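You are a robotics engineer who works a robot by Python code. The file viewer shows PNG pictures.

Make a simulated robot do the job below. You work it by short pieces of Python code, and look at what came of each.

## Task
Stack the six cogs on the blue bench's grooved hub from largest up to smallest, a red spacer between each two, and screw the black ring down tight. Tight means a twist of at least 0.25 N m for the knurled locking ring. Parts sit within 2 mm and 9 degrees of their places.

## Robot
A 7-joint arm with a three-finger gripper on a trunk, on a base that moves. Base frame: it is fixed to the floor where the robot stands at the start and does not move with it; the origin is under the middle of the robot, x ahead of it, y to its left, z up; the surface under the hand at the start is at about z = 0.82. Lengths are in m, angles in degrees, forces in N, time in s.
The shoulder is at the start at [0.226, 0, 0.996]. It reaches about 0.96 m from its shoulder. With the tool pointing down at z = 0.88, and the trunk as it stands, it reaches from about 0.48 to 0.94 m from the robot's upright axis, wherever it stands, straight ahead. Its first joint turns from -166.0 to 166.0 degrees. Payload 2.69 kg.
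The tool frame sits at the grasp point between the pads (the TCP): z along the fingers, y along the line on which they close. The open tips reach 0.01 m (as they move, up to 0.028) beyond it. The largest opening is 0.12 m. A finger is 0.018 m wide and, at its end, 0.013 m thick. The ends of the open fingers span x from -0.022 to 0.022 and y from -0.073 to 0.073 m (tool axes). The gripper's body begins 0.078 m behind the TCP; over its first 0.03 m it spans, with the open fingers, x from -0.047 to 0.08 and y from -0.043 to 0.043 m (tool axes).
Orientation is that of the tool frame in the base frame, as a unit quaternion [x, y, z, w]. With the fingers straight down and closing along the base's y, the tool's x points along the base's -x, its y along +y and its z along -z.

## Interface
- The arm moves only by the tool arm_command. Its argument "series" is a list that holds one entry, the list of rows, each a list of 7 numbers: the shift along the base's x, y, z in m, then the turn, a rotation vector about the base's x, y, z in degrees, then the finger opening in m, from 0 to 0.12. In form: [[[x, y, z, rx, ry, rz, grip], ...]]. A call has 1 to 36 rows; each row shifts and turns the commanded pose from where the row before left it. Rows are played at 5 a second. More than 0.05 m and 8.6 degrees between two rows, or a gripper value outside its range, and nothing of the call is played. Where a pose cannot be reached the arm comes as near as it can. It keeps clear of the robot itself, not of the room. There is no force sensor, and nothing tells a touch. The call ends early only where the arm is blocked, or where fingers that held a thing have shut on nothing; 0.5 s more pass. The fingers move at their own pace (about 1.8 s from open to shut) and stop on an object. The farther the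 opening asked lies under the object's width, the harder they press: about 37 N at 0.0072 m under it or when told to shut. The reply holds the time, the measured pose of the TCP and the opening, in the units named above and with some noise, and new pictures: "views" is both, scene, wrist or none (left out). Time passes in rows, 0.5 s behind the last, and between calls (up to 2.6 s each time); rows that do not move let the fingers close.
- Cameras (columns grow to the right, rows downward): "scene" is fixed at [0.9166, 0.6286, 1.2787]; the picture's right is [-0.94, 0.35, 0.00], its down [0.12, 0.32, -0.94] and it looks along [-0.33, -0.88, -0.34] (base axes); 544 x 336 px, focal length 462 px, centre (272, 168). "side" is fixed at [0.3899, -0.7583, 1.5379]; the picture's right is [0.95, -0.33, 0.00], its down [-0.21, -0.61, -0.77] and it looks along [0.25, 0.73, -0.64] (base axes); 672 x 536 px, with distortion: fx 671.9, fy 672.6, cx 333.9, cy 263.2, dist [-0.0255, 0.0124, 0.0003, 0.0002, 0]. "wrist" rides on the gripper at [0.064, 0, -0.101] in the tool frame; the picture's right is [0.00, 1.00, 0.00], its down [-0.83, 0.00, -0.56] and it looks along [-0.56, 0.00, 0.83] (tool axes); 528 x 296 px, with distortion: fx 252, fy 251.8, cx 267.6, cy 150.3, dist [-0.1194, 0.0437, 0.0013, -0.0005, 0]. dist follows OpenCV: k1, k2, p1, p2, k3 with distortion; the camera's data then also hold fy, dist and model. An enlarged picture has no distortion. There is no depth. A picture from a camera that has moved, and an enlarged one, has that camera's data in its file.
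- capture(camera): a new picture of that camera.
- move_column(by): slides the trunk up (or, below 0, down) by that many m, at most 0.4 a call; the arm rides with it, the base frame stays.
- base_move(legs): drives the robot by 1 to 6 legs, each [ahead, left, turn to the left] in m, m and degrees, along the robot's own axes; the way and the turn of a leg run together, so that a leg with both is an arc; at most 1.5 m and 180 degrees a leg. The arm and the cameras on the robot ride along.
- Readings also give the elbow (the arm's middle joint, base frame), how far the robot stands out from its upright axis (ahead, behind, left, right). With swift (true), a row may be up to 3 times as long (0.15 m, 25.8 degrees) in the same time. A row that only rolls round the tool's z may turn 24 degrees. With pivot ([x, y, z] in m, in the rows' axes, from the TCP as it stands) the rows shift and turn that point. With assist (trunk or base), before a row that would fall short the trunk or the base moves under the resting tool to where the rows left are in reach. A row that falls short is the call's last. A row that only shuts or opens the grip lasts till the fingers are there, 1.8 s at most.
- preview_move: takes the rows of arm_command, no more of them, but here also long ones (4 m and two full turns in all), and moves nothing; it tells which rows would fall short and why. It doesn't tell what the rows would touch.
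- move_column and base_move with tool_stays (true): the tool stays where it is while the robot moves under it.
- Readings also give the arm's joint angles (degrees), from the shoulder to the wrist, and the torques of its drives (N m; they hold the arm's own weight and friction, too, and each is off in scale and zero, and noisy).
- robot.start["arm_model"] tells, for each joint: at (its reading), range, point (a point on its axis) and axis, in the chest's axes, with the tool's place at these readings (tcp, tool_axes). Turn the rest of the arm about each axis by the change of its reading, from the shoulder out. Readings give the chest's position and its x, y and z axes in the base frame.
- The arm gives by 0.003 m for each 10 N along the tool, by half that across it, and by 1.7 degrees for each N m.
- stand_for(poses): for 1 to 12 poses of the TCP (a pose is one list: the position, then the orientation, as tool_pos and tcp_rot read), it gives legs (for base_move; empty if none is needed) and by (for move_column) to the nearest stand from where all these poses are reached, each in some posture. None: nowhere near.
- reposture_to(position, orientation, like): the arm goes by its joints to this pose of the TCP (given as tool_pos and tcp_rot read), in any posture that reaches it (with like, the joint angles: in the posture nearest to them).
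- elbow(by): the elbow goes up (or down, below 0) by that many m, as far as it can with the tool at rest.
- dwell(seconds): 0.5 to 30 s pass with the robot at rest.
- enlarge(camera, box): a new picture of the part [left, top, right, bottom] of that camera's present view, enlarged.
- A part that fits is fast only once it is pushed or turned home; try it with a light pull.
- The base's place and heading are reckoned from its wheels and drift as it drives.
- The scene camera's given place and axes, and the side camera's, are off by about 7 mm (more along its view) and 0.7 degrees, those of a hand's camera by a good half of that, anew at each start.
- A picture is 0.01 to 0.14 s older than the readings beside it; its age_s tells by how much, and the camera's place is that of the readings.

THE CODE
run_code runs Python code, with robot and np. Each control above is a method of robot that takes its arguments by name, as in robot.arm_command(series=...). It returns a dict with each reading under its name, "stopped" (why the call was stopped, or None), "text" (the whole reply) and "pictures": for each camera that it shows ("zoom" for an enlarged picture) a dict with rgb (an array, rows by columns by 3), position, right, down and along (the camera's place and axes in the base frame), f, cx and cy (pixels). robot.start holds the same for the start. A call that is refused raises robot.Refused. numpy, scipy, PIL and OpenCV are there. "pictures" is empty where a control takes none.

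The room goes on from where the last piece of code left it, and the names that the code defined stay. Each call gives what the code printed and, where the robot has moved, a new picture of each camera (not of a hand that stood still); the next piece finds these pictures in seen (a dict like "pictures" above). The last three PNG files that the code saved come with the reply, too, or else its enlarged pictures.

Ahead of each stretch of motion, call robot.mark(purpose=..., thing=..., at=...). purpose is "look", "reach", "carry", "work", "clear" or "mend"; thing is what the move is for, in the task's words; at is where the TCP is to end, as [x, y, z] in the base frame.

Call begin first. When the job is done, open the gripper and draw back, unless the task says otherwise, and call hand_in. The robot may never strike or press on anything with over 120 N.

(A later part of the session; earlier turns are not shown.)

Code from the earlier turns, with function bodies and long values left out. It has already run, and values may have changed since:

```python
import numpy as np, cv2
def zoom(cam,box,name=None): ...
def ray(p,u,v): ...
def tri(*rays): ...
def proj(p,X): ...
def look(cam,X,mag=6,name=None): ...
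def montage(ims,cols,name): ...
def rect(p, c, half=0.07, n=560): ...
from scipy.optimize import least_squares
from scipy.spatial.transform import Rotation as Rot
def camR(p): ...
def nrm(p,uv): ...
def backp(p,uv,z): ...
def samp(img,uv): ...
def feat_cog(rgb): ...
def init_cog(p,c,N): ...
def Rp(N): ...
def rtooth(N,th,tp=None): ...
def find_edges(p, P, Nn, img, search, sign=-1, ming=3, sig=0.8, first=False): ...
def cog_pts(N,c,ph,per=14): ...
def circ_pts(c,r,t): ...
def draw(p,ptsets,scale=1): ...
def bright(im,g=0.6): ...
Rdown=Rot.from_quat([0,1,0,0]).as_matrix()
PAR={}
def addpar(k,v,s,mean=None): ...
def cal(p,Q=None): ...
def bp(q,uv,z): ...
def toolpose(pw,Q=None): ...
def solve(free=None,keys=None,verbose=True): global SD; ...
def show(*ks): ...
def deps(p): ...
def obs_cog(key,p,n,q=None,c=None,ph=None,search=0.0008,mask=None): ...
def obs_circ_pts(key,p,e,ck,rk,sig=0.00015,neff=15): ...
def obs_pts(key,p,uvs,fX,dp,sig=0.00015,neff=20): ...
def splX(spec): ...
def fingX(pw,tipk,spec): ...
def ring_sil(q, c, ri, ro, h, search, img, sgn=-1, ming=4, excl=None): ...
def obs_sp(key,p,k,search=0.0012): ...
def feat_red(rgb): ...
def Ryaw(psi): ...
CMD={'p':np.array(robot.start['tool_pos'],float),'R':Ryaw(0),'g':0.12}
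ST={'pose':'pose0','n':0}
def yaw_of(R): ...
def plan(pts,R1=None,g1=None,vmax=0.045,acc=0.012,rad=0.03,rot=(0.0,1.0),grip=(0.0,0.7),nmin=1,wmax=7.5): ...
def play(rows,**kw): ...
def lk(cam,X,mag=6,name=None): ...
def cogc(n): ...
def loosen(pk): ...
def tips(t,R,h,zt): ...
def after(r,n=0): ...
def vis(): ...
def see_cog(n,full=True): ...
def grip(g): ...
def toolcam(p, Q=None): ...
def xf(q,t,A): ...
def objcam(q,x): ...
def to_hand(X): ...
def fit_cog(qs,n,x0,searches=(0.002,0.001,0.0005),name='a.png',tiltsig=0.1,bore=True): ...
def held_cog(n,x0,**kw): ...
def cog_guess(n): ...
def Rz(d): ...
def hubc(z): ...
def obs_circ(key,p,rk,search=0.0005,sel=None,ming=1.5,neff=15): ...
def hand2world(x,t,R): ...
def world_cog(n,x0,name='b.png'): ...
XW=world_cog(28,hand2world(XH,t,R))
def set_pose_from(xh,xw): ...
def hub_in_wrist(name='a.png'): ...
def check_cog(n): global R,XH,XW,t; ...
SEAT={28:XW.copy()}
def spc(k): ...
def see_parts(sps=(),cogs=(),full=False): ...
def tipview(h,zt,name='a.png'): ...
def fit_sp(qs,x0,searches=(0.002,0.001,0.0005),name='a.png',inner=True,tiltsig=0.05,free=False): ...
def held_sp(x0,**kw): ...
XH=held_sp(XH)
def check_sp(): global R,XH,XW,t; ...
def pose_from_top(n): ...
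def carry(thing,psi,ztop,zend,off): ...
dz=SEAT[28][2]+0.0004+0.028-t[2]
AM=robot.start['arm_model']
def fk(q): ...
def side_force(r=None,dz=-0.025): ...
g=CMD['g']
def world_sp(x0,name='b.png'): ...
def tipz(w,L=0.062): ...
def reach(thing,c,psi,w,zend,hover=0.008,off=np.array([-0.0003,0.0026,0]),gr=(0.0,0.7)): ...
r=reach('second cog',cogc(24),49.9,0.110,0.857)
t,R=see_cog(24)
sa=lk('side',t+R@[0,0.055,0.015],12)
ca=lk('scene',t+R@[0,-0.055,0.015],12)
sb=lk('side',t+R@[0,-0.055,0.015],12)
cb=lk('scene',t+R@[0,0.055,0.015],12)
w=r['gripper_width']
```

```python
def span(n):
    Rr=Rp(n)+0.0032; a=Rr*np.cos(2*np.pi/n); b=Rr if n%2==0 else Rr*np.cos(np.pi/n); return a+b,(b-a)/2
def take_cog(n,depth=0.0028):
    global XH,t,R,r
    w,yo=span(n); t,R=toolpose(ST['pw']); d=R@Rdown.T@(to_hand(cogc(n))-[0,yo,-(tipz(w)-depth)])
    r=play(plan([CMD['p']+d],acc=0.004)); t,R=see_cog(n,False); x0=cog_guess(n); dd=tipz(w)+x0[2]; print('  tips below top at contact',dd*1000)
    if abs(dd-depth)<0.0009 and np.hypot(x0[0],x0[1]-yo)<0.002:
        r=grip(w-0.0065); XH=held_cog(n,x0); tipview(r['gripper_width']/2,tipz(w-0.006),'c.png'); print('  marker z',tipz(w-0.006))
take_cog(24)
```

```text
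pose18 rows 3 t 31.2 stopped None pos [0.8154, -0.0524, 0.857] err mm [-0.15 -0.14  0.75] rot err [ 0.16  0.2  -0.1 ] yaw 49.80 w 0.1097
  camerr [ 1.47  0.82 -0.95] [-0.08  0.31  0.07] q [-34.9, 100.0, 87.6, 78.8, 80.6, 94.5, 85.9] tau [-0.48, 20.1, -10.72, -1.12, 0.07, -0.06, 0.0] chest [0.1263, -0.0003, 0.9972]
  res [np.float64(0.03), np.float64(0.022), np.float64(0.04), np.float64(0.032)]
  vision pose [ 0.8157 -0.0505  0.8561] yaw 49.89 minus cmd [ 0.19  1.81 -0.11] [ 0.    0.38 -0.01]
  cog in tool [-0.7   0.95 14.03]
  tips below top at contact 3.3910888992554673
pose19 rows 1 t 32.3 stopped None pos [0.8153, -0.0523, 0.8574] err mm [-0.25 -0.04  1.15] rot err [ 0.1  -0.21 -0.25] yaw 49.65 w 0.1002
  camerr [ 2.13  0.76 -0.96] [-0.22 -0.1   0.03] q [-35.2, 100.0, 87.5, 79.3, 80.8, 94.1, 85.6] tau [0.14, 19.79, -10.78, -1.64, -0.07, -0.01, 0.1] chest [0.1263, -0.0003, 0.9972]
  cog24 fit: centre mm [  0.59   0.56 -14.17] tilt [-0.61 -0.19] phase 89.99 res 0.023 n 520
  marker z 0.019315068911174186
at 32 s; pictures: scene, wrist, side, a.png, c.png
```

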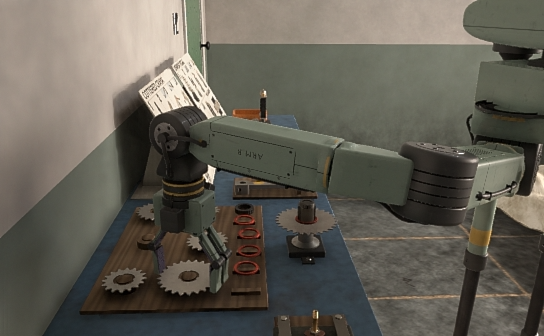

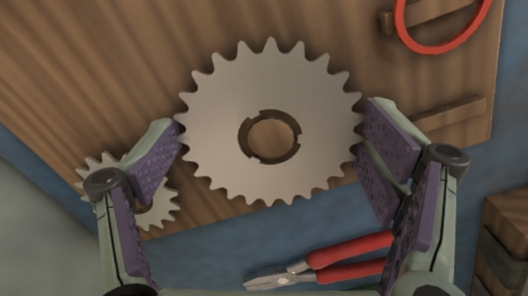

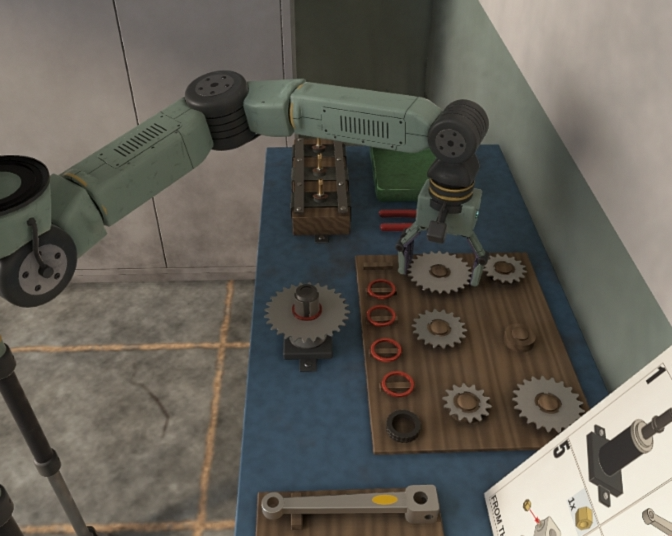

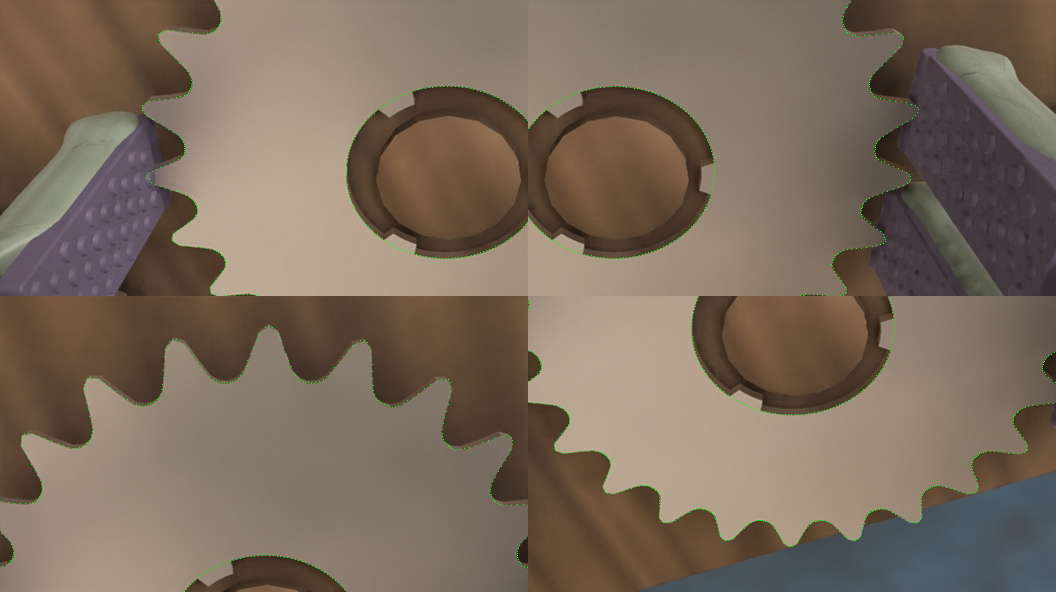

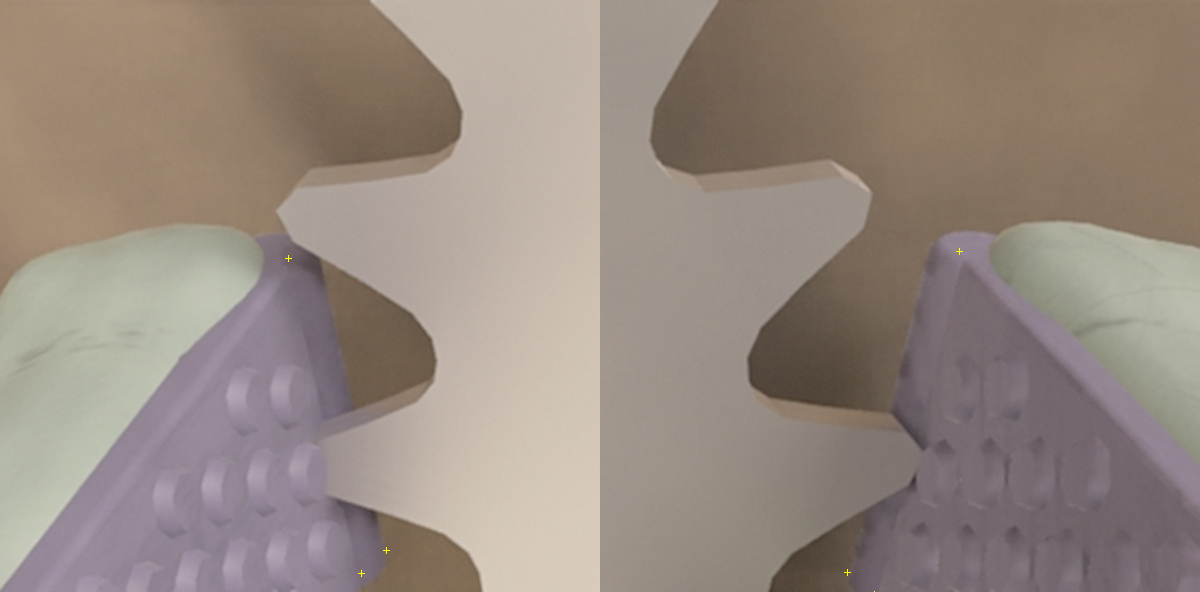

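```python
def cog_yaw(near):
    a=np.degrees(PAR['spl'][2]-XH[5]); return near+(a-near+60)%120-60
r=carry('second cog',cog_yaw(45),PAR['recess'][1]+0.006,0.887,np.array([-0.0001,0.0015,0]))
ph=check_cog(24); hub_in_wrist()
```

```text
pose20 rows 15 t 35.6 stopped None pos [0.579, -0.1095, 0.9398] err mm [ 1.   -0.09 -0.01] rot err [0.28 0.23 0.22] yaw 43.18 w 0.1002
  camerr [ 0.93  1.04 -1.05] [-0.01  0.28  0.41] q [-49.0, 109.2, 70.5, 121.9, 63.3, 95.7, 59.3] tau [-0.47, 12.55, -9.68, -3.94, 0.02, -0.11, 0.06] chest [0.1264, -0.0003, 0.9975]
  cog24 fit: centre mm [  0.61   0.56 -14.21] tilt [-0.62 -0.23] phase 89.98 res 0.030 n 503
  cog24 fit: centre mm [ 578.2  -107.34  925.01] tilt [-0.21 -0.19] phase 133.31 res 0.048 n 560
  cog - hub [ 0.25 -0.24] top above collar 44.86 phase err 0.36
  vision pose [ 0.5782 -0.1082  0.9392] yaw 43.34 minus cmd [ 0.25  1.23 -0.59] [0.06 0.38 0.38]
  hub seen by wrist minus model [-0.03 -0.11  0.  ] r 8.93 82
at 36 s; pictures: scene, wrist, side, b.png, a.png
```

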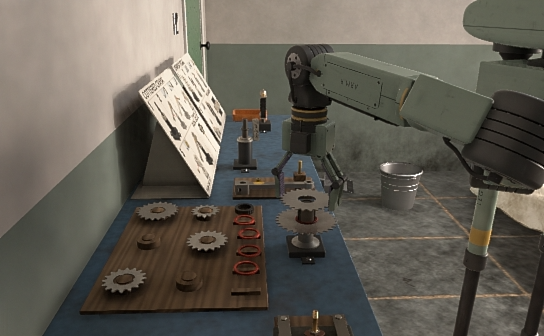

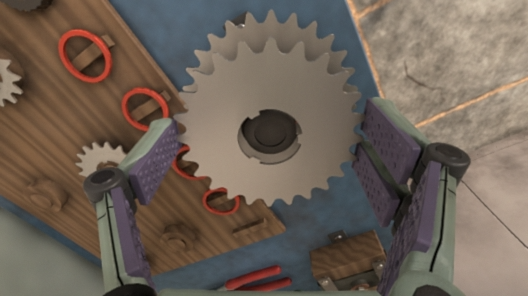

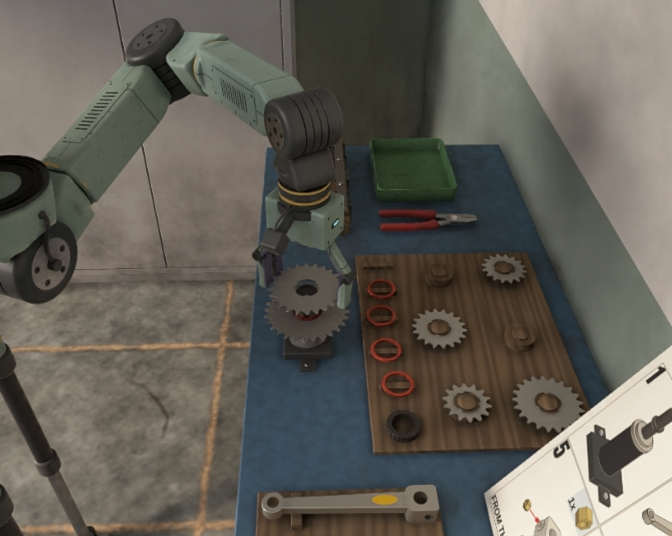

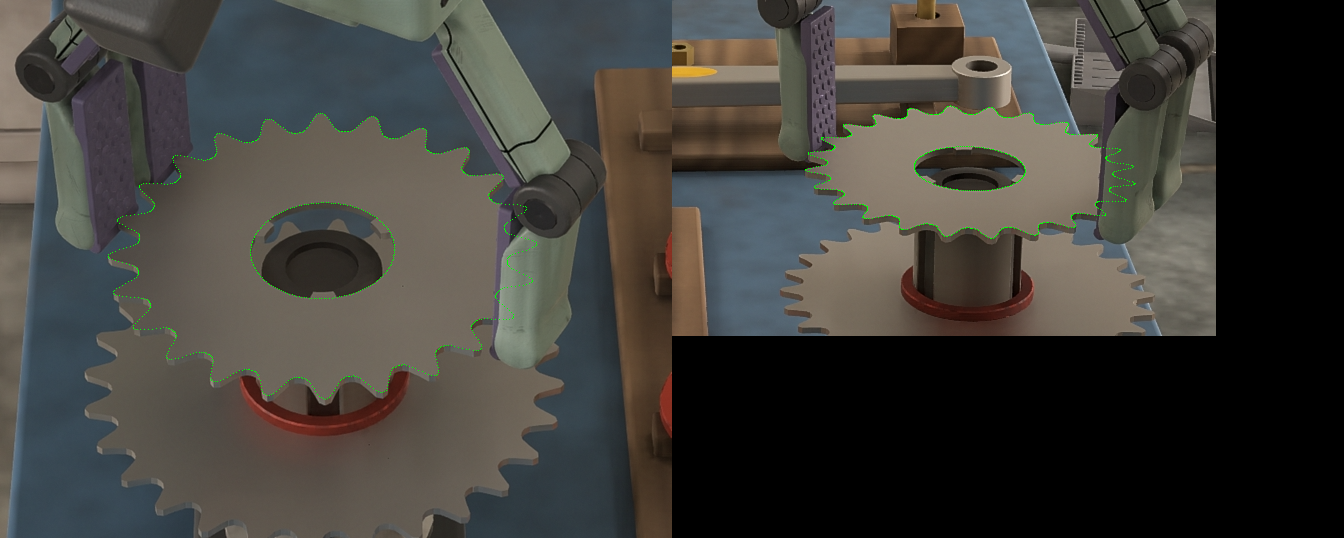

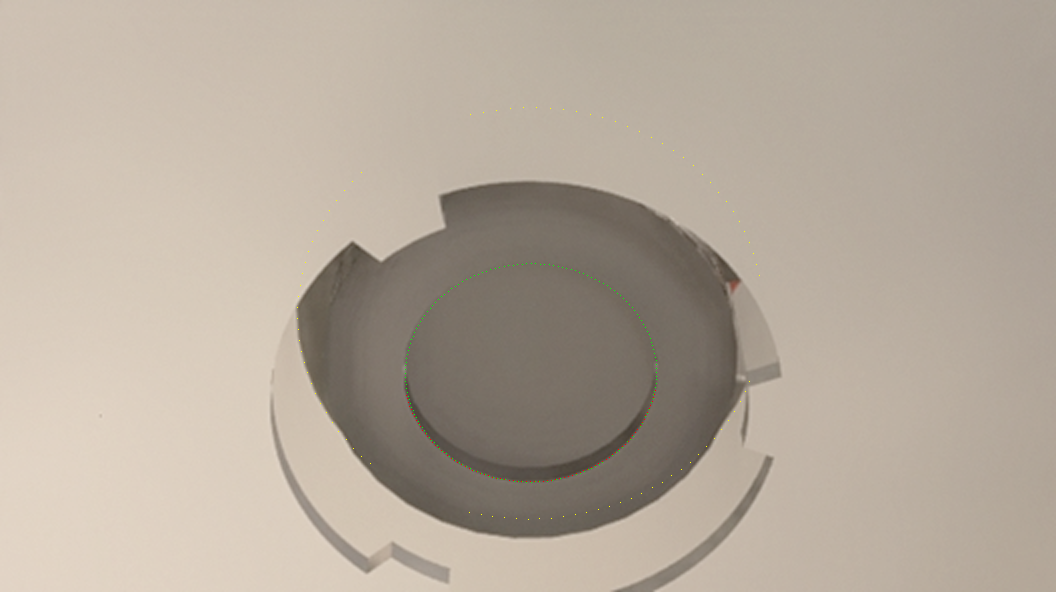

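```python
def seat_cog(n,level,corr):
    global r
    h0=XH.copy(); dz=0.911-XW[2]; c=np.r_[corr,0]
    r=play(plan([CMD['p']+c+[0,0,-0.002],CMD['p']+c+[0,0,dz]],acc=0.003,vmax=0.004)); check_cog(n); print('  side force',side_force())
    if XW[2]<0.9125 and abs(XH[2]-h0[2])<0.0005 and np.abs(XW[3:5]).max()<0.025:
        dz=PAR['collar'][1]+level-XW[2]
        r=play(plan([CMD['p']+np.r_[0.5*(PAR['hub']-XW[:2])-side_force()*0.00005,dz]],acc=0.004,vmax=0.008)); check_cog(n); print('  side force',side_force())
seat_cog(24,0.0069,[-0.0002,-0.0001])
```

```text
pose21 rows 5 t 36.9 stopped None pos [0.5796, -0.1084, 0.9264] err mm [1.8  1.11 0.6 ] rot err [0.38 0.27 0.22] yaw 43.18 w 0.1002
  camerr [1.22 1.45 1.6 ] [0.19 0.42 0.48] q [-48.9, 108.4, 72.0, 122.8, 64.6, 94.7, 59.1] tau [0.21, 12.9, -9.43, -5.07, 0.6, -0.25, 0.08] chest [0.1261, -0.0003, 0.9975]
  cog24 fit: centre mm [  0.65   0.55 -14.21] tilt [-0.57  0.09] phase 90.00 res 0.050 n 506
  cog24 fit: centre mm [ 578.24 -107.3   912.03] tilt [-0.38  0.13] phase 133.29 res 0.066 n 552
  cog - hub [ 0.29 -0.2 ] top above collar 31.88 phase err 0.34
  vision pose [ 0.5783 -0.1082  0.9263] yaw 43.33 minus cmd [0.46 1.33 0.46] [0.12 0.44 0.37]
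  side force [ 2.4227 -0.5775]
pose22 rows 6 t 38.2 stopped None pos [0.5783, -0.109, 0.9015] err mm [0.76 0.38 0.68] rot err [ 0.26 -0.02  0.11] yaw 43.07 w 0.1002
  camerr [-0.46  2.19 -0.34] [-0.01  0.27  0.37] q [-49.1, 106.8, 74.7, 124.9, 67.5, 92.6, 58.3] tau [-0.13, 11.9, -7.99, -2.63, -0.01, -0.1, 0.0] chest [0.1261, -0.0002, 0.9976]
  cog24 fit: centre mm [  0.55   0.57 -14.17] tilt [-0.62 -0.05] phase 89.97 res 0.037 n 397
  cog24 fit: centre mm [ 578.02 -105.75  886.39] tilt [-0.24 -0.19] phase 133.26 res 0.126 n 339
  cog - hub [0.07 1.36] top above collar 6.23 phase err 0.31
  vision pose [ 0.5781 -0.1066  0.9006] yaw 43.31 minus cmd [ 0.53  2.81 -0.26] [0.13 0.27 0.35]
  side force [ 0.0705 -0.2805]
at 38 s; pictures: scene, wrist, side, b.png
```

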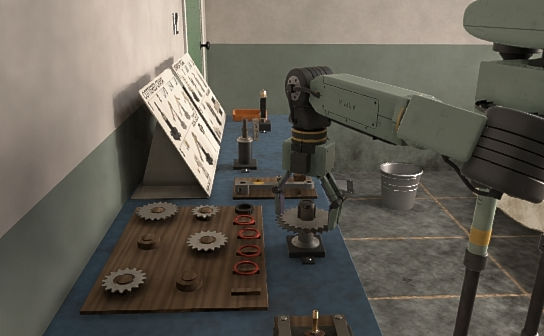

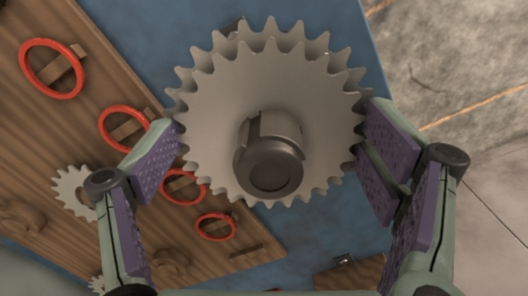

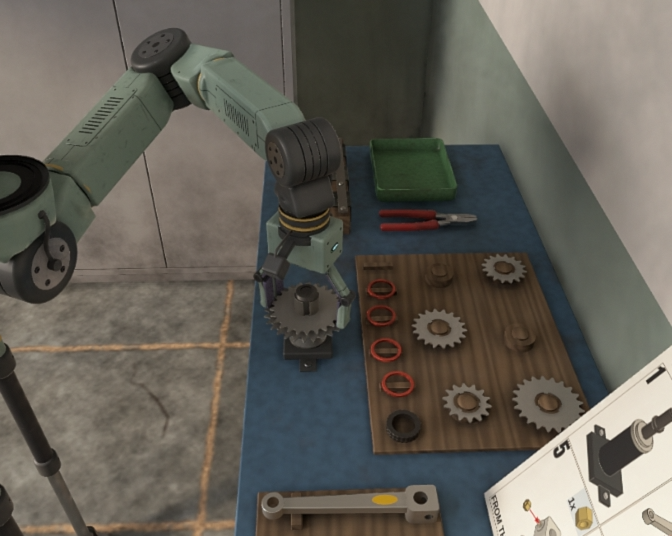

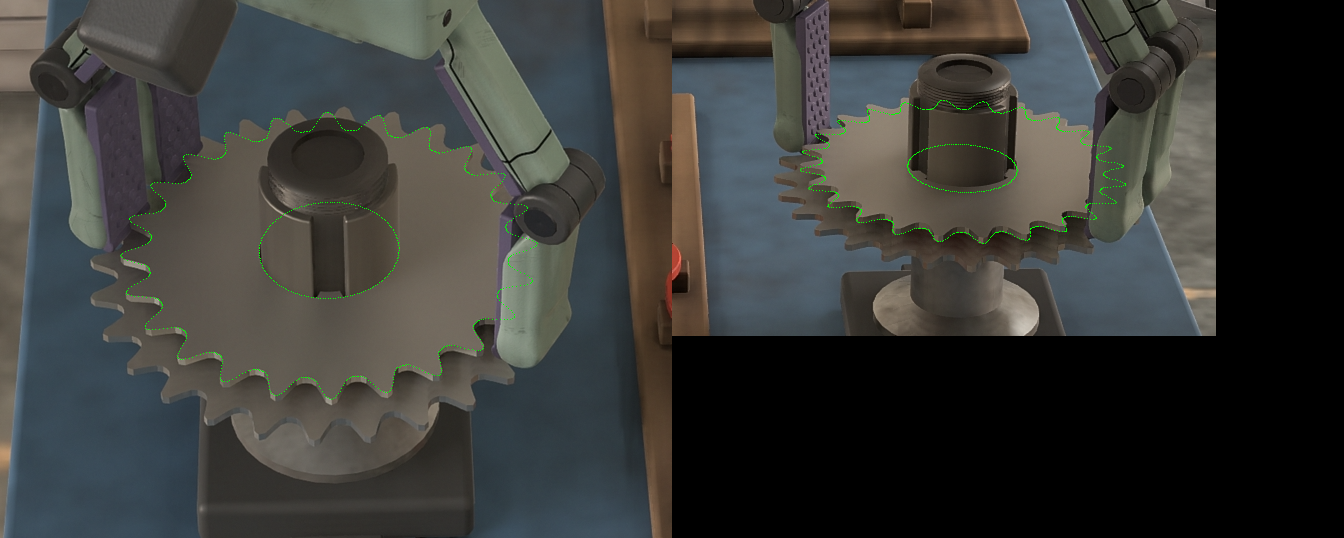

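```python
def fit_seat(n,x0,name='b.png'):
    x=np.array(x0,float); qs=[cal(lk('side',x[:3],min(7,4.8*28/n))),cal(lk('scene',x[:3],min(9,6.5*28/n)))]
    def E_(x,s):
        out=[]
        for q in qs:
            qo=objcam(q,x); P,Nn=cog_pts(n,np.zeros(3),x[5],20); vd=qo['position']/np.linalg.norm(qo['position'][:2])
            sel=(Nn@vd>0.15)&(P@vd>-0.2*Rp(n)); e,ok=find_edges(qo,P,Nn,feat_cog(q['rgb']),s,-1,2); out.append(e[ok&sel])
        return out
    for s in (0.0015,0.001,0.0005):
        E=E_(x,s)
        def fn(x):
            out=[]
            for q,e in zip(qs,E):
                X=bp(objcam(q,x),e,0)[:,:2]; r=np.hypot(*X.T); rm,dr=rtooth(n,np.arctan2(X[:,1],X[:,0])-x[5]); out.append((r-rm)/np.sqrt(1+(dr/rm)**2))
            return np.r_[np.concatenate(out)*1000,x[3:5]*2]
        o=least_squares(fn,x,loss='cauchy',f_scale=s*200,x_scale=[.001]*3+[.02]*3); x=o.x
    print(f'  cog{n} - hub {((x[:2]-PAR["hub"])*1000).round(2)} top above collar {(x[2]-PAR["collar"][1])*1000:.2f} tilt {np.degrees(x[3:5]).round(2)} phase err {(np.degrees(x[5]-PAR["spl"][2])+60)%120-60:.2f} res {np.median(np.abs(o.fun)):.3f} n {len(o.fun)}')
    if name: montage([draw(q,[(proj(objcam(q,x),cog_pts(n,np.zeros(3),x[5],20)[0]),(0,255,0))]) for q in qs],2,name)
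    return x
SEAT[24]=fit_seat(24,np.r_[hubc(PAR['collar'][1]+0.007),0,0,XW[5]])
SEAT[28]=fit_seat(28,SEAT[28],None)
```

```text
cog24 - hub [-0.81 -1.14] top above collar 6.93 tilt [-0.38 -0.16] phase err 0.44 res 0.075 n 301
  cog28 - hub [-0.32  0.37] top above collar 1.70 tilt [ 0.05 -0.25] phase err 0.38 res 0.111 n 174
at 38 s; pictures: b.png
```

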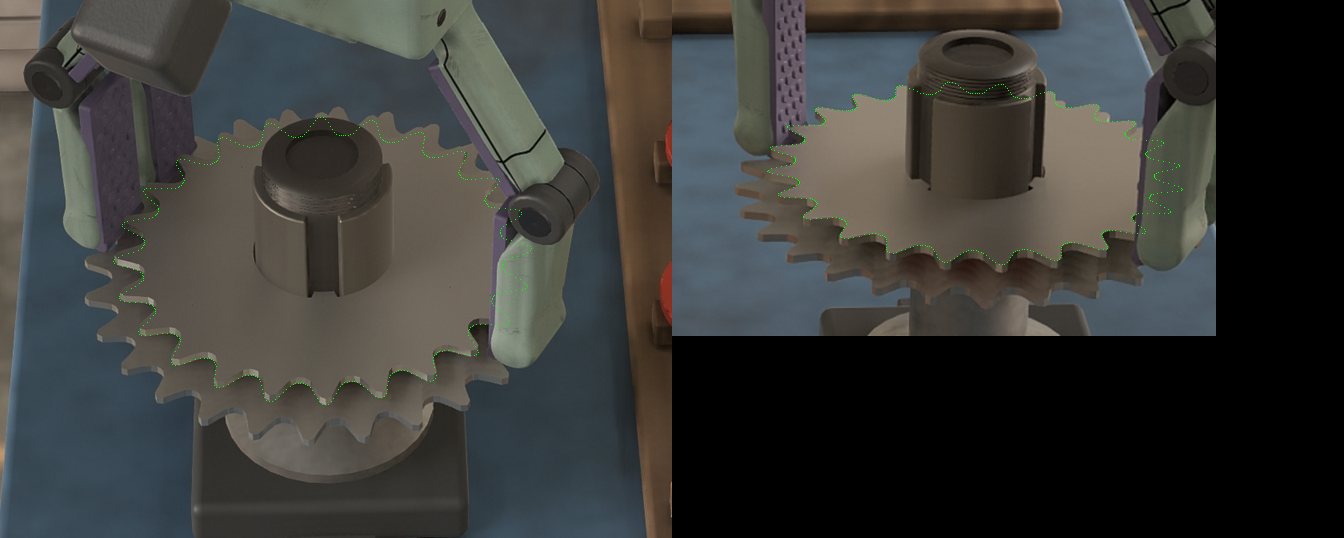

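```python
def fit_seat(n,x0,name='b.png'):
    x=np.array(x0,float); x[:2]=PAR['hub']; q=cal(lk('scene',x[:3],min(9,6.5*28/n)))
    for s in (0.002,0.001,0.0005):
        qo=objcam(q,x); P,Nn=cog_pts(n,np.zeros(3),x[5],20); vd=qo['position']/np.linalg.norm(qo['position'][:2])
        e,ok=find_edges(qo,P,Nn,feat_cog(q['rgb']),s,-1,3); e=e[ok]
        def fn(x):
            X=bp(objcam(q,x),e,0)[:,:2]; r=np.hypot(*X.T); rm,dr=rtooth(n,np.arctan2(X[:,1],X[:,0])-x[5])
            return np.r_[(r-rm)/np.sqrt(1+(dr/rm)**2)*1000,x[3:5]*2,np.tile((x[:2]-PAR['hub'])*300,30)]
        o=least_squares(fn,x,loss='cauchy',f_scale=s*300,x_scale=[.001]*3+[.02]*3); x=o.x
    print(f'  cog{n} - hub {((x[:2]-PAR["hub"])*1000).round(2)} top above collar {(x[2]-PAR["collar"][1])*1000:.2f} tilt {np.degrees(x[3:5]).round(2)} phase err {(np.degrees(x[5]-PAR["spl"][2])+60)%120-60:.2f} res {np.median(np.abs(o.fun)):.3f} n {len(e)}')
    if name: montage([draw(q,[(proj(objcam(q,x),cog_pts(n,np.zeros(3),x[5],20)[0]),(0,255,0))]) for q in (cal(lk('side',x[:3],5)),q)],2,name)
    return x
SEAT[24]=fit_seat(24,SEAT[24],None)
def let_go(thing,w):
    robot.mark(purpose='clear',thing=thing,at=[float(v) for v in CMD['p']]); return grip(w)
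r=let_go('second cog',0.110)
SEAT[24]=fit_seat(24,SEAT[24])
r=reach('red spacer',spc('s2'),15,0.052,0.861,gr=(0.2,0.9))
t,R=see_parts(['s2','s3'],[18]);print('spacer in hand',to_hand(spc('s2'))*1000)
XH=held_sp(np.r_[to_hand(spc('s2')),0,0])
```

```text
cog24 - hub [-0.36  0.1 ] top above collar 7.60 tilt [-0.39 -0.1 ] phase err 0.36 res 0.056 n 319
pose23 rows 1 t 39.0 stopped None pos [0.5787, -0.1091, 0.9009] err mm [1.16 0.28 0.08] rot err [ 0.26 -0.02  0.11] yaw 43.07 w 0.1096
  camerr [ 0.82  2.01 -0.25] [0.07 0.23 0.49] q [-49.1, 106.7, 74.8, 125.0, 67.7, 92.5, 58.3] tau [-0.09, 13.11, -9.74, -3.98, -0.07, 0.04, 0.09] chest [0.1263, -0.0003, 0.9975]
  cog24 - hub [-0.36  0.12] top above collar 7.48 tilt [-0.03  0.03] phase err 0.35 res 0.061 n 357
pose24 rows 13 t 42.1 stopped None pos [0.7165, -0.0553, 0.8741] err mm [ 1.13 -0.75  1.06] rot err [-0.01  0.11  0.06] yaw 15.06 w 0.0521
  camerr [ 0.95  1.23 -0.23] [-0.01  0.46  0.31] q [-45.9, 101.2, 82.3, 102.1, 77.2, 95.2, 107.4] tau [-0.24, 16.46, -10.61, -1.8, 0.06, -0.06, 0.05] chest [0.126, -0.0001, 0.9956]
iters 1 {"('s2', 'wrist', 24)": 0.7, "('s3', 'wrist', 24)": 0.8, "(18, 'wrist', 24)": 0.3}
  vision pose [ 0.7161 -0.0539  0.8728] yaw 15.26 minus cmd [ 0.74  0.65 -0.27] [-0.01  0.37  0.26]
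spacer in hand [ -0.2654   2.1045 -34.9751]
  spacer fit: centre mm [ -0.41   2.03 -34.89] tilt [-0.13  0.1 ] bias [0.07] res 0.054 n 205
at 42 s; pictures: scene, wrist, side, b.png, a.png
```

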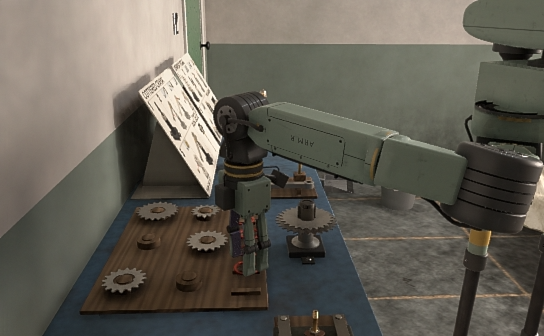

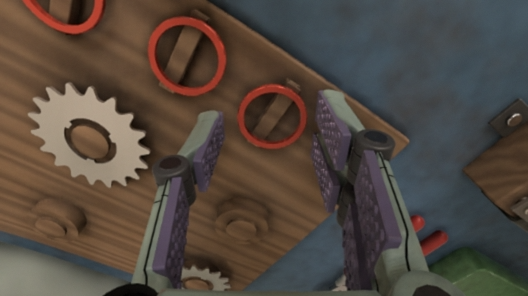

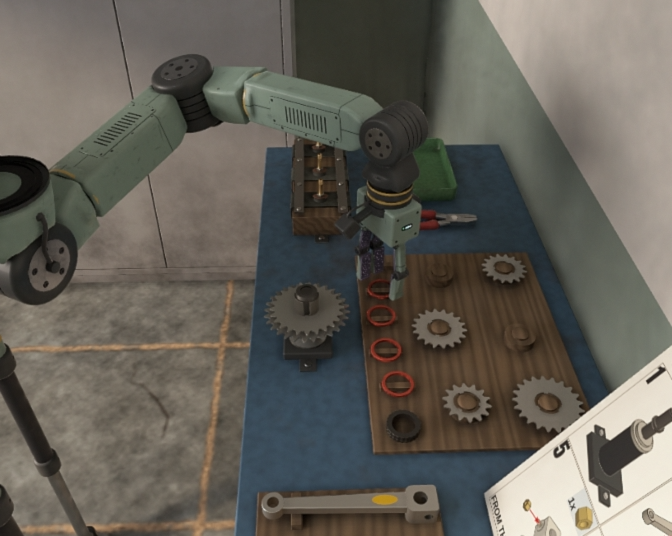

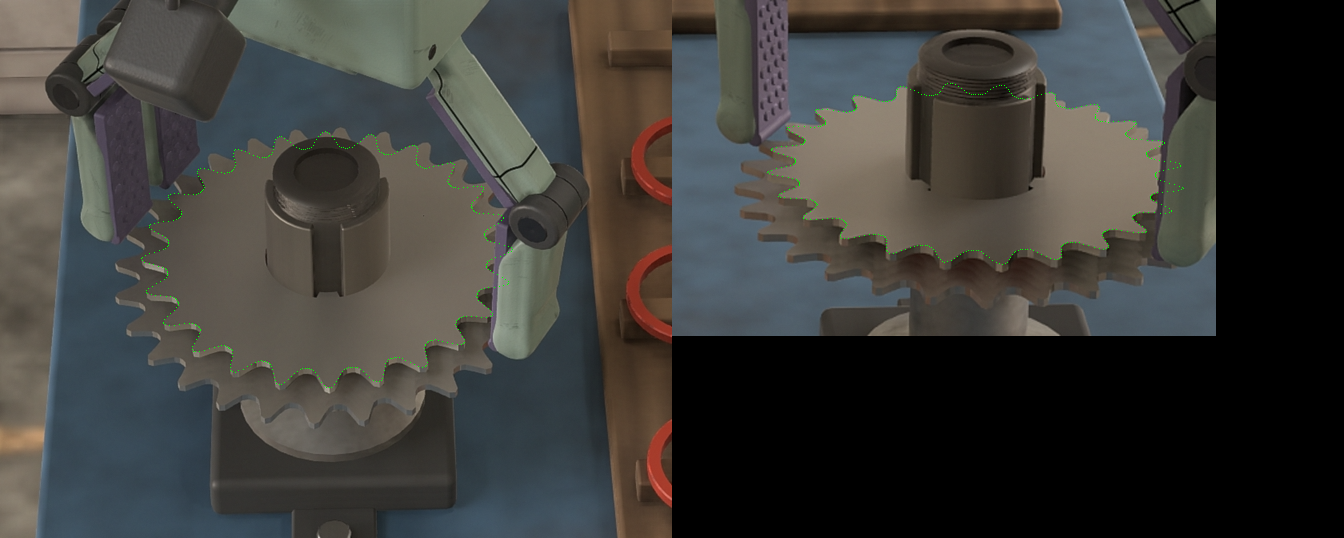

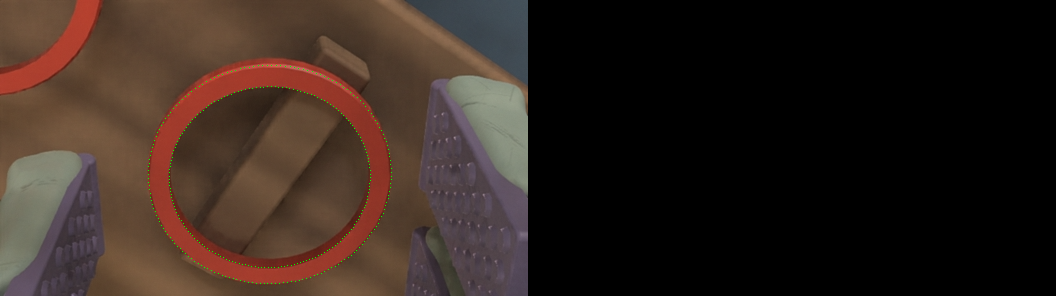

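```python
def take_sp(k,others,cogs):
    global XH,t,R,r
    d=R@Rdown.T@(to_hand(spc(k))-[0,0.0004,-0.0238])
    r=play(plan([CMD['p']+d*[1,1,0.4],CMD['p']+d],acc=0.005))
    t,R=see_parts([k]+others,cogs); x0=np.r_[to_hand(spc(k)),0,0]; print('  spacer in hand',x0[:3]*1000)
    assert -0.0245<x0[2]<-0.0222 and np.hypot(x0[0],x0[1]-0.0004)<0.002
    r=grip(0.036); XH=held_sp(x0,name=None)
    assert 0.039<r['gripper_width']<0.043 and np.abs(XH[3:5]).max()<0.04
take_sp('s2',['s3'],[18])
r=carry('red spacer',50,0.9185,0.893,np.array([0.0002,0.0014,-0.0003]))
check_sp(); hub_in_wrist(); xw=pose_from_top(24)
```

```text
pose25 rows 3 t 43.0 stopped None pos [0.7157, -0.0526, 0.8613] err mm [ 1.11  0.38 -0.57] rot err [-0.01  0.11  0.06] yaw 15.06 w 0.0521
  camerr [ 1.79  1.7  -0.96] [-0.03  0.36  0.38] q [-46.3, 100.3, 83.3, 102.8, 78.3, 94.3, 107.4] tau [-0.45, 16.68, -10.66, -1.57, 0.03, -0.09, 0.04] chest [0.126, -0.0001, 0.9956]
iters 1 {"('s2', 'wrist', 25)": 0.7, "('s3', 'wrist', 25)": 0.7, "(18, 'wrist', 25)": 0.2}
  vision pose [ 0.7157 -0.0517  0.8609] yaw 15.28 minus cmd [ 1.12  1.26 -0.94] [0.03 0.35 0.28]
  spacer in hand [ -0.5505  -0.1005 -23.1298]
pose26 rows 1 t 44.1 stopped None pos [0.7157, -0.0526, 0.8614] err mm [ 1.11  0.38 -0.47] rot err [-0.01  0.11  0.06] yaw 15.06 w 0.0413
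  camerr [ 1.8   1.69 -0.95] [-0.04  0.35  0.38] q [-46.3, 100.3, 83.3, 102.8, 78.3, 94.3, 107.4] tau [0.07, 16.69, -10.84, -1.95, 0.01, -0.01, 0.02] chest [0.126, -0.0001, 0.9956]
  spacer fit: centre mm [ -0.67   0.57 -23.05] tilt [-0.3   0.26] bias [0.06] res 0.060 n 205
pose27 rows 14 t 47.3 stopped None pos [0.5806, -0.1084, 0.9424] err mm [ 1.98 -0.05  0.55] rot err [ 0.01  0.26 -0.1 ] yaw 49.90 w 0.0413
  camerr [ 1.21  1.1  -0.37] [-0.11  0.32  0.16] q [-49.6, 110.2, 70.8, 121.6, 62.6, 94.8, 53.4] tau [-0.3, 12.31, -9.19, -3.82, 0.04, -0.06, 0.08] chest [0.1254, 0.0002, 0.9962]
  spacer fit: centre mm [ -0.9    0.53 -22.86] tilt [-0.23 -0.27] bias [-0.12] res 0.023 n 84
  spacer fit: centre mm [ 578.68 -106.94  917.56] tilt [-0.41  0.15] bias [0.03 0.07] res 0.079 n 290
  spacer - hub [0.73 0.17] top above collar 37.41
  vision pose [ 0.5798 -0.1065  0.9404] yaw 50.16 minus cmd [ 1.17  1.81 -1.43] [-0.11  0.32  0.16]
  hub seen by wrist minus model [ 0.05 -0.07  0.  ] r 8.87 81
  cog24 fit: centre mm [ -0.98   1.1  -53.71] tilt [-0.26 -0.27] phase 83.17 res 0.051 n 304
  vision pose [ 0.5794 -0.1069  0.9413] yaw 50.14 minus cmd [ 0.81  1.49 -0.51] [-0.08  0.39  0.14]
  by wrist on top cog: part - hub [ 0.34 -0.14] top above collar 38.33
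at 47 s; pictures: scene, wrist, side, b.png, a.png
```

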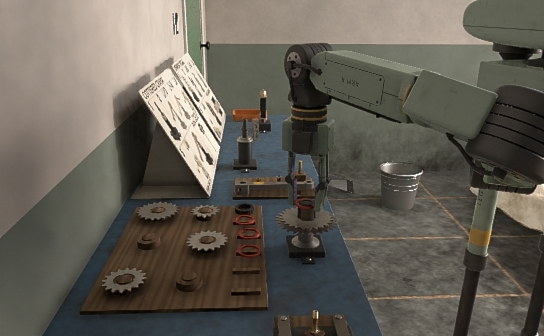

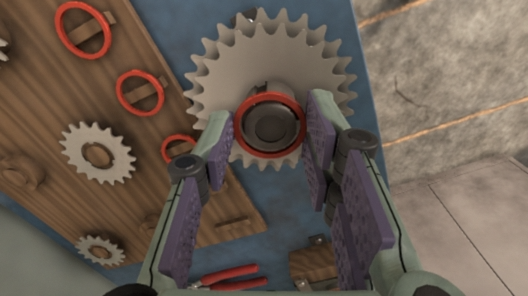

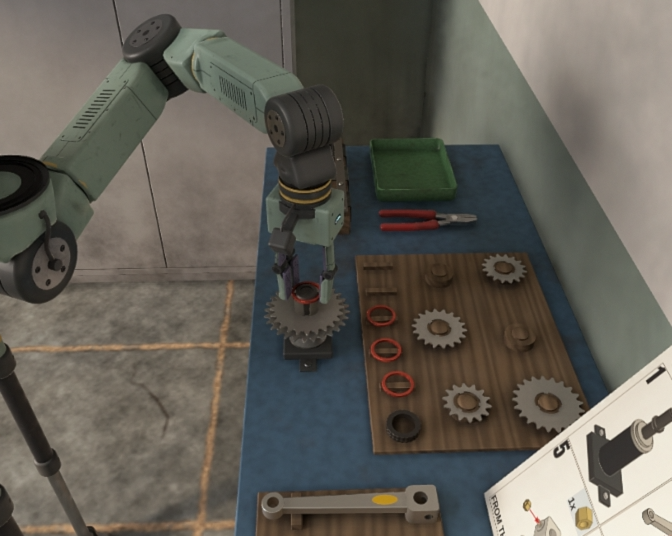

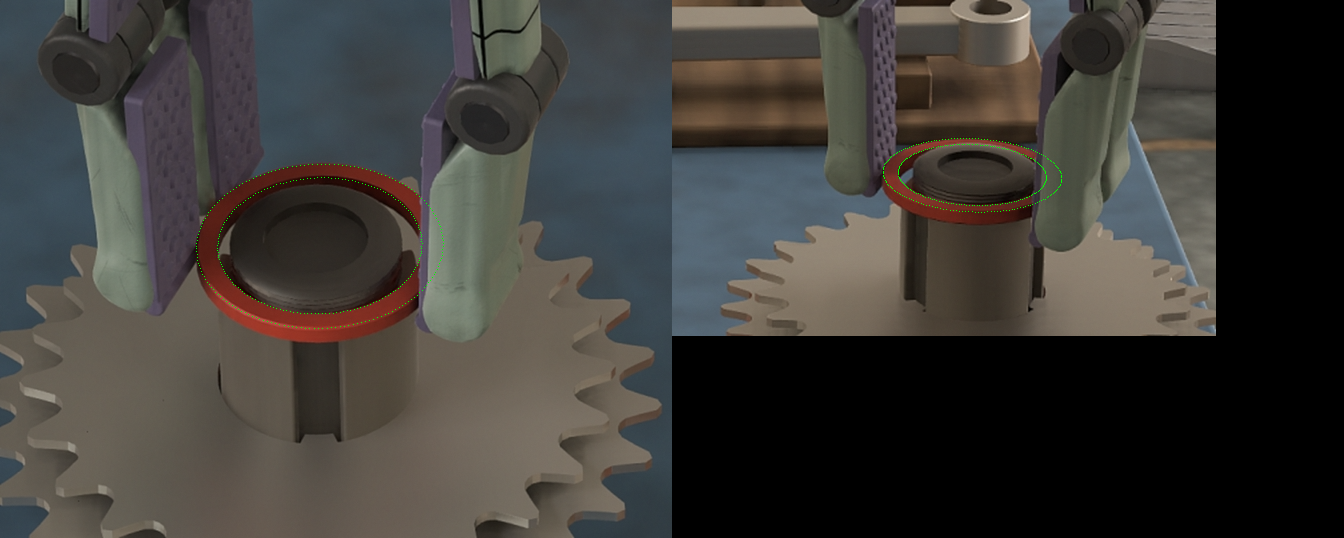

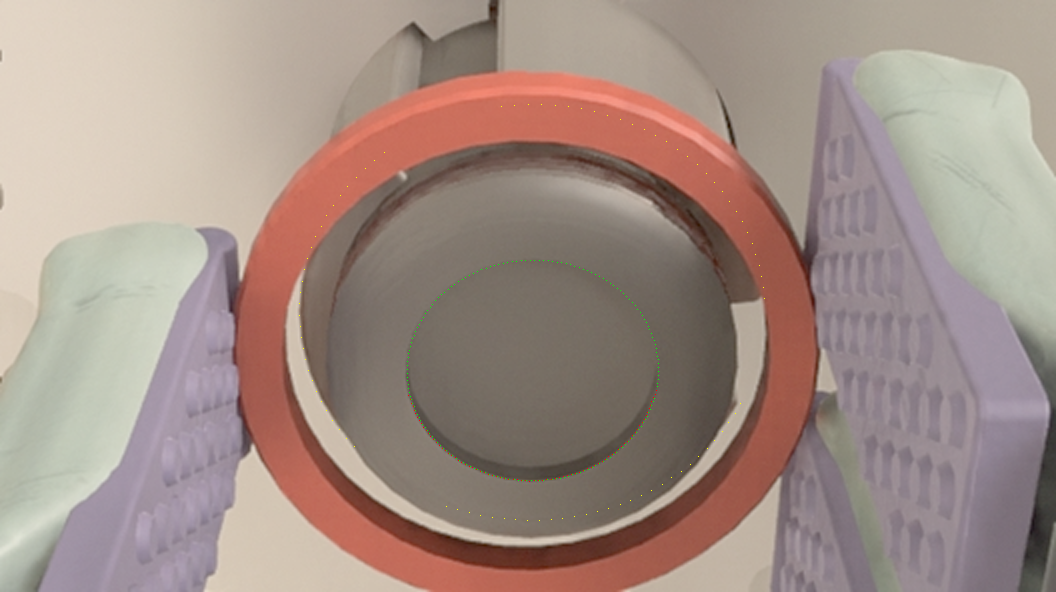

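```python
def seat_sp(level,corr):
    global r
    h0=XH.copy(); dz=0.9115-XW[2]; g=CMD['g']; below=0.028+XH[2]-0.0002
    r=play([[corr[0],corr[1],-0.0005,0,0,0,g]]+[[0,0,(dz+0.0005)*f,0,0,0,g] for f in (0.2,0.4,0.4)]); check_sp(); print('  side force',side_force())
    assert XW[2]<0.9137 and abs(XH[2]-h0[2])<0.0006 and np.abs(XW[3:5]).max()<0.04
    dz=PAR['collar'][1]+level+below-0.0003-XW[2]
    r=play(plan([CMD['p']+np.r_[0.5*(PAR['hub']-XW[:2])-side_force()*0.00005,dz]],acc=0.004,vmax=0.008)); check_sp(); print('  side force',side_force())
    assert XW[2]-PAR['collar'][1]-level<0.0065
seat_sp(0.0075,[-0.00075,-0.0003])
r=let_go('red spacer',0.052)
SEAT['s2']=world_sp(np.r_[hubc(PAR['collar'][1]+0.0108),0,0,0])
```

```text
pose28 rows 4 t 48.4 stopped None pos [0.5789, -0.1081, 0.9361] err mm [1.03 0.55 0.31] rot err [ 0.01  0.26 -0.1 ] yaw 49.90 w 0.0413
  camerr [ 0.53  0.65 -0.1 ] [-0.06  0.37  0.1 ] q [-49.7, 109.9, 71.3, 122.2, 63.1, 94.4, 53.2] tau [-0.13, 12.58, -9.12, -3.97, 0.0, 0.02, 0.01] chest [0.1254, 0.0002, 0.9962]
  spacer fit: centre mm [ -0.73   0.54 -23.12] tilt [-0.04 -0.74] bias [-0.05] res 0.022 n 64
  spacer fit: centre mm [ 577.7  -106.83  912.07] tilt [-0.19  0.24] bias [0.   0.06] res 0.045 n 221
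  spacer - hub [-0.25  0.27] top above collar 31.92
  vision pose [ 0.5787 -0.1066  0.9352] yaw 50.10 minus cmd [ 0.86  2.06 -0.6 ] [-0.06  0.37  0.1 ]
  side force [-0.0047  0.1167]
pose29 rows 5 t 49.7 stopped None pos [0.5795, -0.1079, 0.9186] err mm [1.51 0.89 2.6 ] rot err [ 0.06  0.15 -0.1 ] yaw 49.90 w 0.0413
  camerr [ 0.02  0.9  -0.12] [-0.12  0.29  0.13] q [-49.6, 108.7, 73.4, 123.7, 65.2, 92.8, 52.6] tau [-0.41, 12.11, -9.01, -3.12, -0.09, -0.02, -0.01] chest [0.1253, 0.0002, 0.9963]
  spacer fit: centre mm [ -0.61   0.58 -23.09] tilt [-1.39 -2.38] bias [-0.05] res 0.038 n 62
  spacer fit: centre mm [ 577.62 -106.85  893.29] tilt [0.24 0.71] bias [0.09 0.1 ] res 0.049 n 187
  spacer - hub [-0.33  0.25] top above collar 13.13
  vision pose [ 0.5786 -0.1067  0.9164] yaw 50.13 minus cmd [0.58 2.08 0.37] [-0.12  0.29  0.13]
  side force [-0.2605  0.0475]
pose30 rows 1 t 50.2 stopped None pos [0.5795, -0.1079, 0.9185] err mm [1.51 0.89 2.5 ] rot err [ 0.06  0.15 -0.1 ] yaw 49.90 w 0.0523
  camerr [-0.14  0.98 -0.21] [-0.13  0.27  0.13] q [-49.7, 108.7, 73.4, 123.8, 65.2, 92.8, 52.6] tau [0.18, 12.89, -9.05, -3.84, -0.06, -0.01, 0.07] chest [0.1254, 0.0002, 0.9962]
  spacer fit: centre mm [ 578.03 -107.46  890.98] tilt [-0.86  0.09] bias [0.05 0.08] res 0.041 n 232
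  spacer - hub [ 0.07 -0.36] top above collar 10.82
at 50 s; pictures: scene, wrist, side, b.png
```

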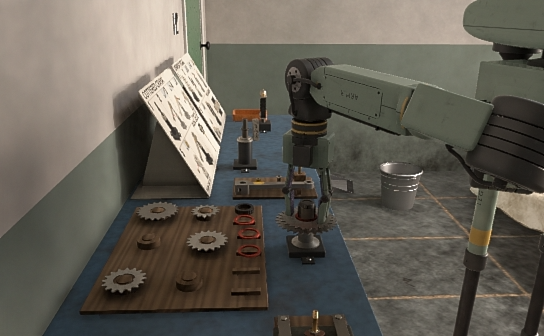

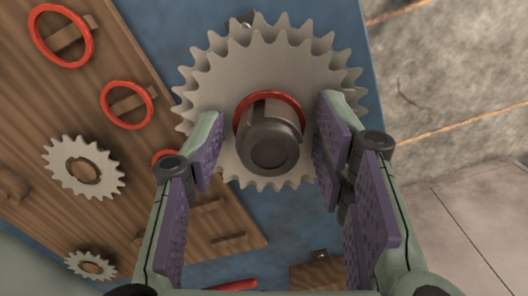

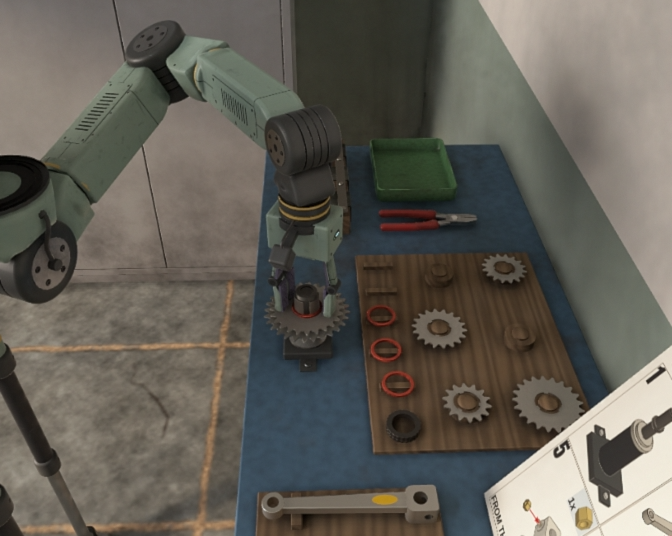

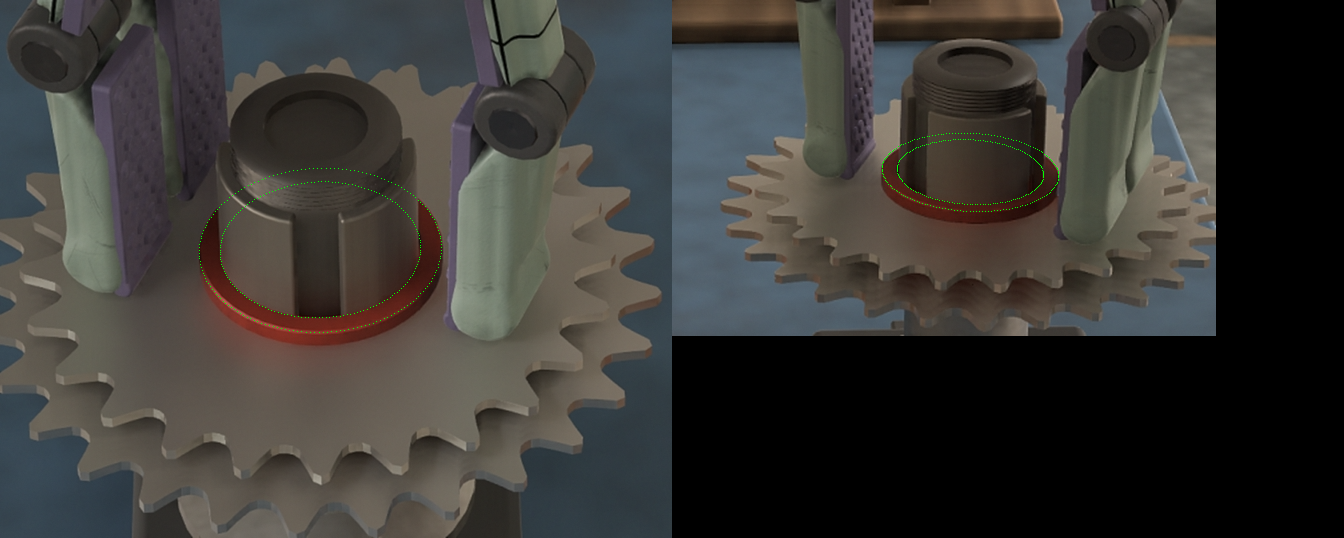

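```python
print(span(21))
r=reach('third cog',cogc(21),-5.9,0.099,0.861,off=np.array([0.0003,0.0018,0]))
t,R=see_cog(21,False)
```

```text
(np.float64(0.0890641161034441), np.float64(0.0007616978658604862))
pose31 rows 20 t 54.5 stopped None pos [0.8342, -0.3319, 0.8709] err mm [1.33 1.75 2.41] rot err [-0.01 -0.11 -0.06] yaw -5.96 w 0.0992
  camerr [0.71 3.43 0.91] [0.11 0.17 0.25] q [8.6, 99.7, 90.3, 39.6, 83.7, 97.3, 137.3] tau [0.44, 24.31, -6.72, -1.28, 0.07, -0.13, 0.05] chest [0.1254, 0.0002, 0.9962]
  res [np.float64(0.03), np.float64(0.027), np.float64(0.049), np.float64(0.035)]
  vision pose [ 0.8338 -0.3305  0.8697] yaw -5.72 minus cmd [0.94 3.16 1.17] [0.18 0.21 0.18]
  cog in tool [ 0.39 -1.49 27.54]
at 55 s; pictures: scene, wrist, side, a.png
```

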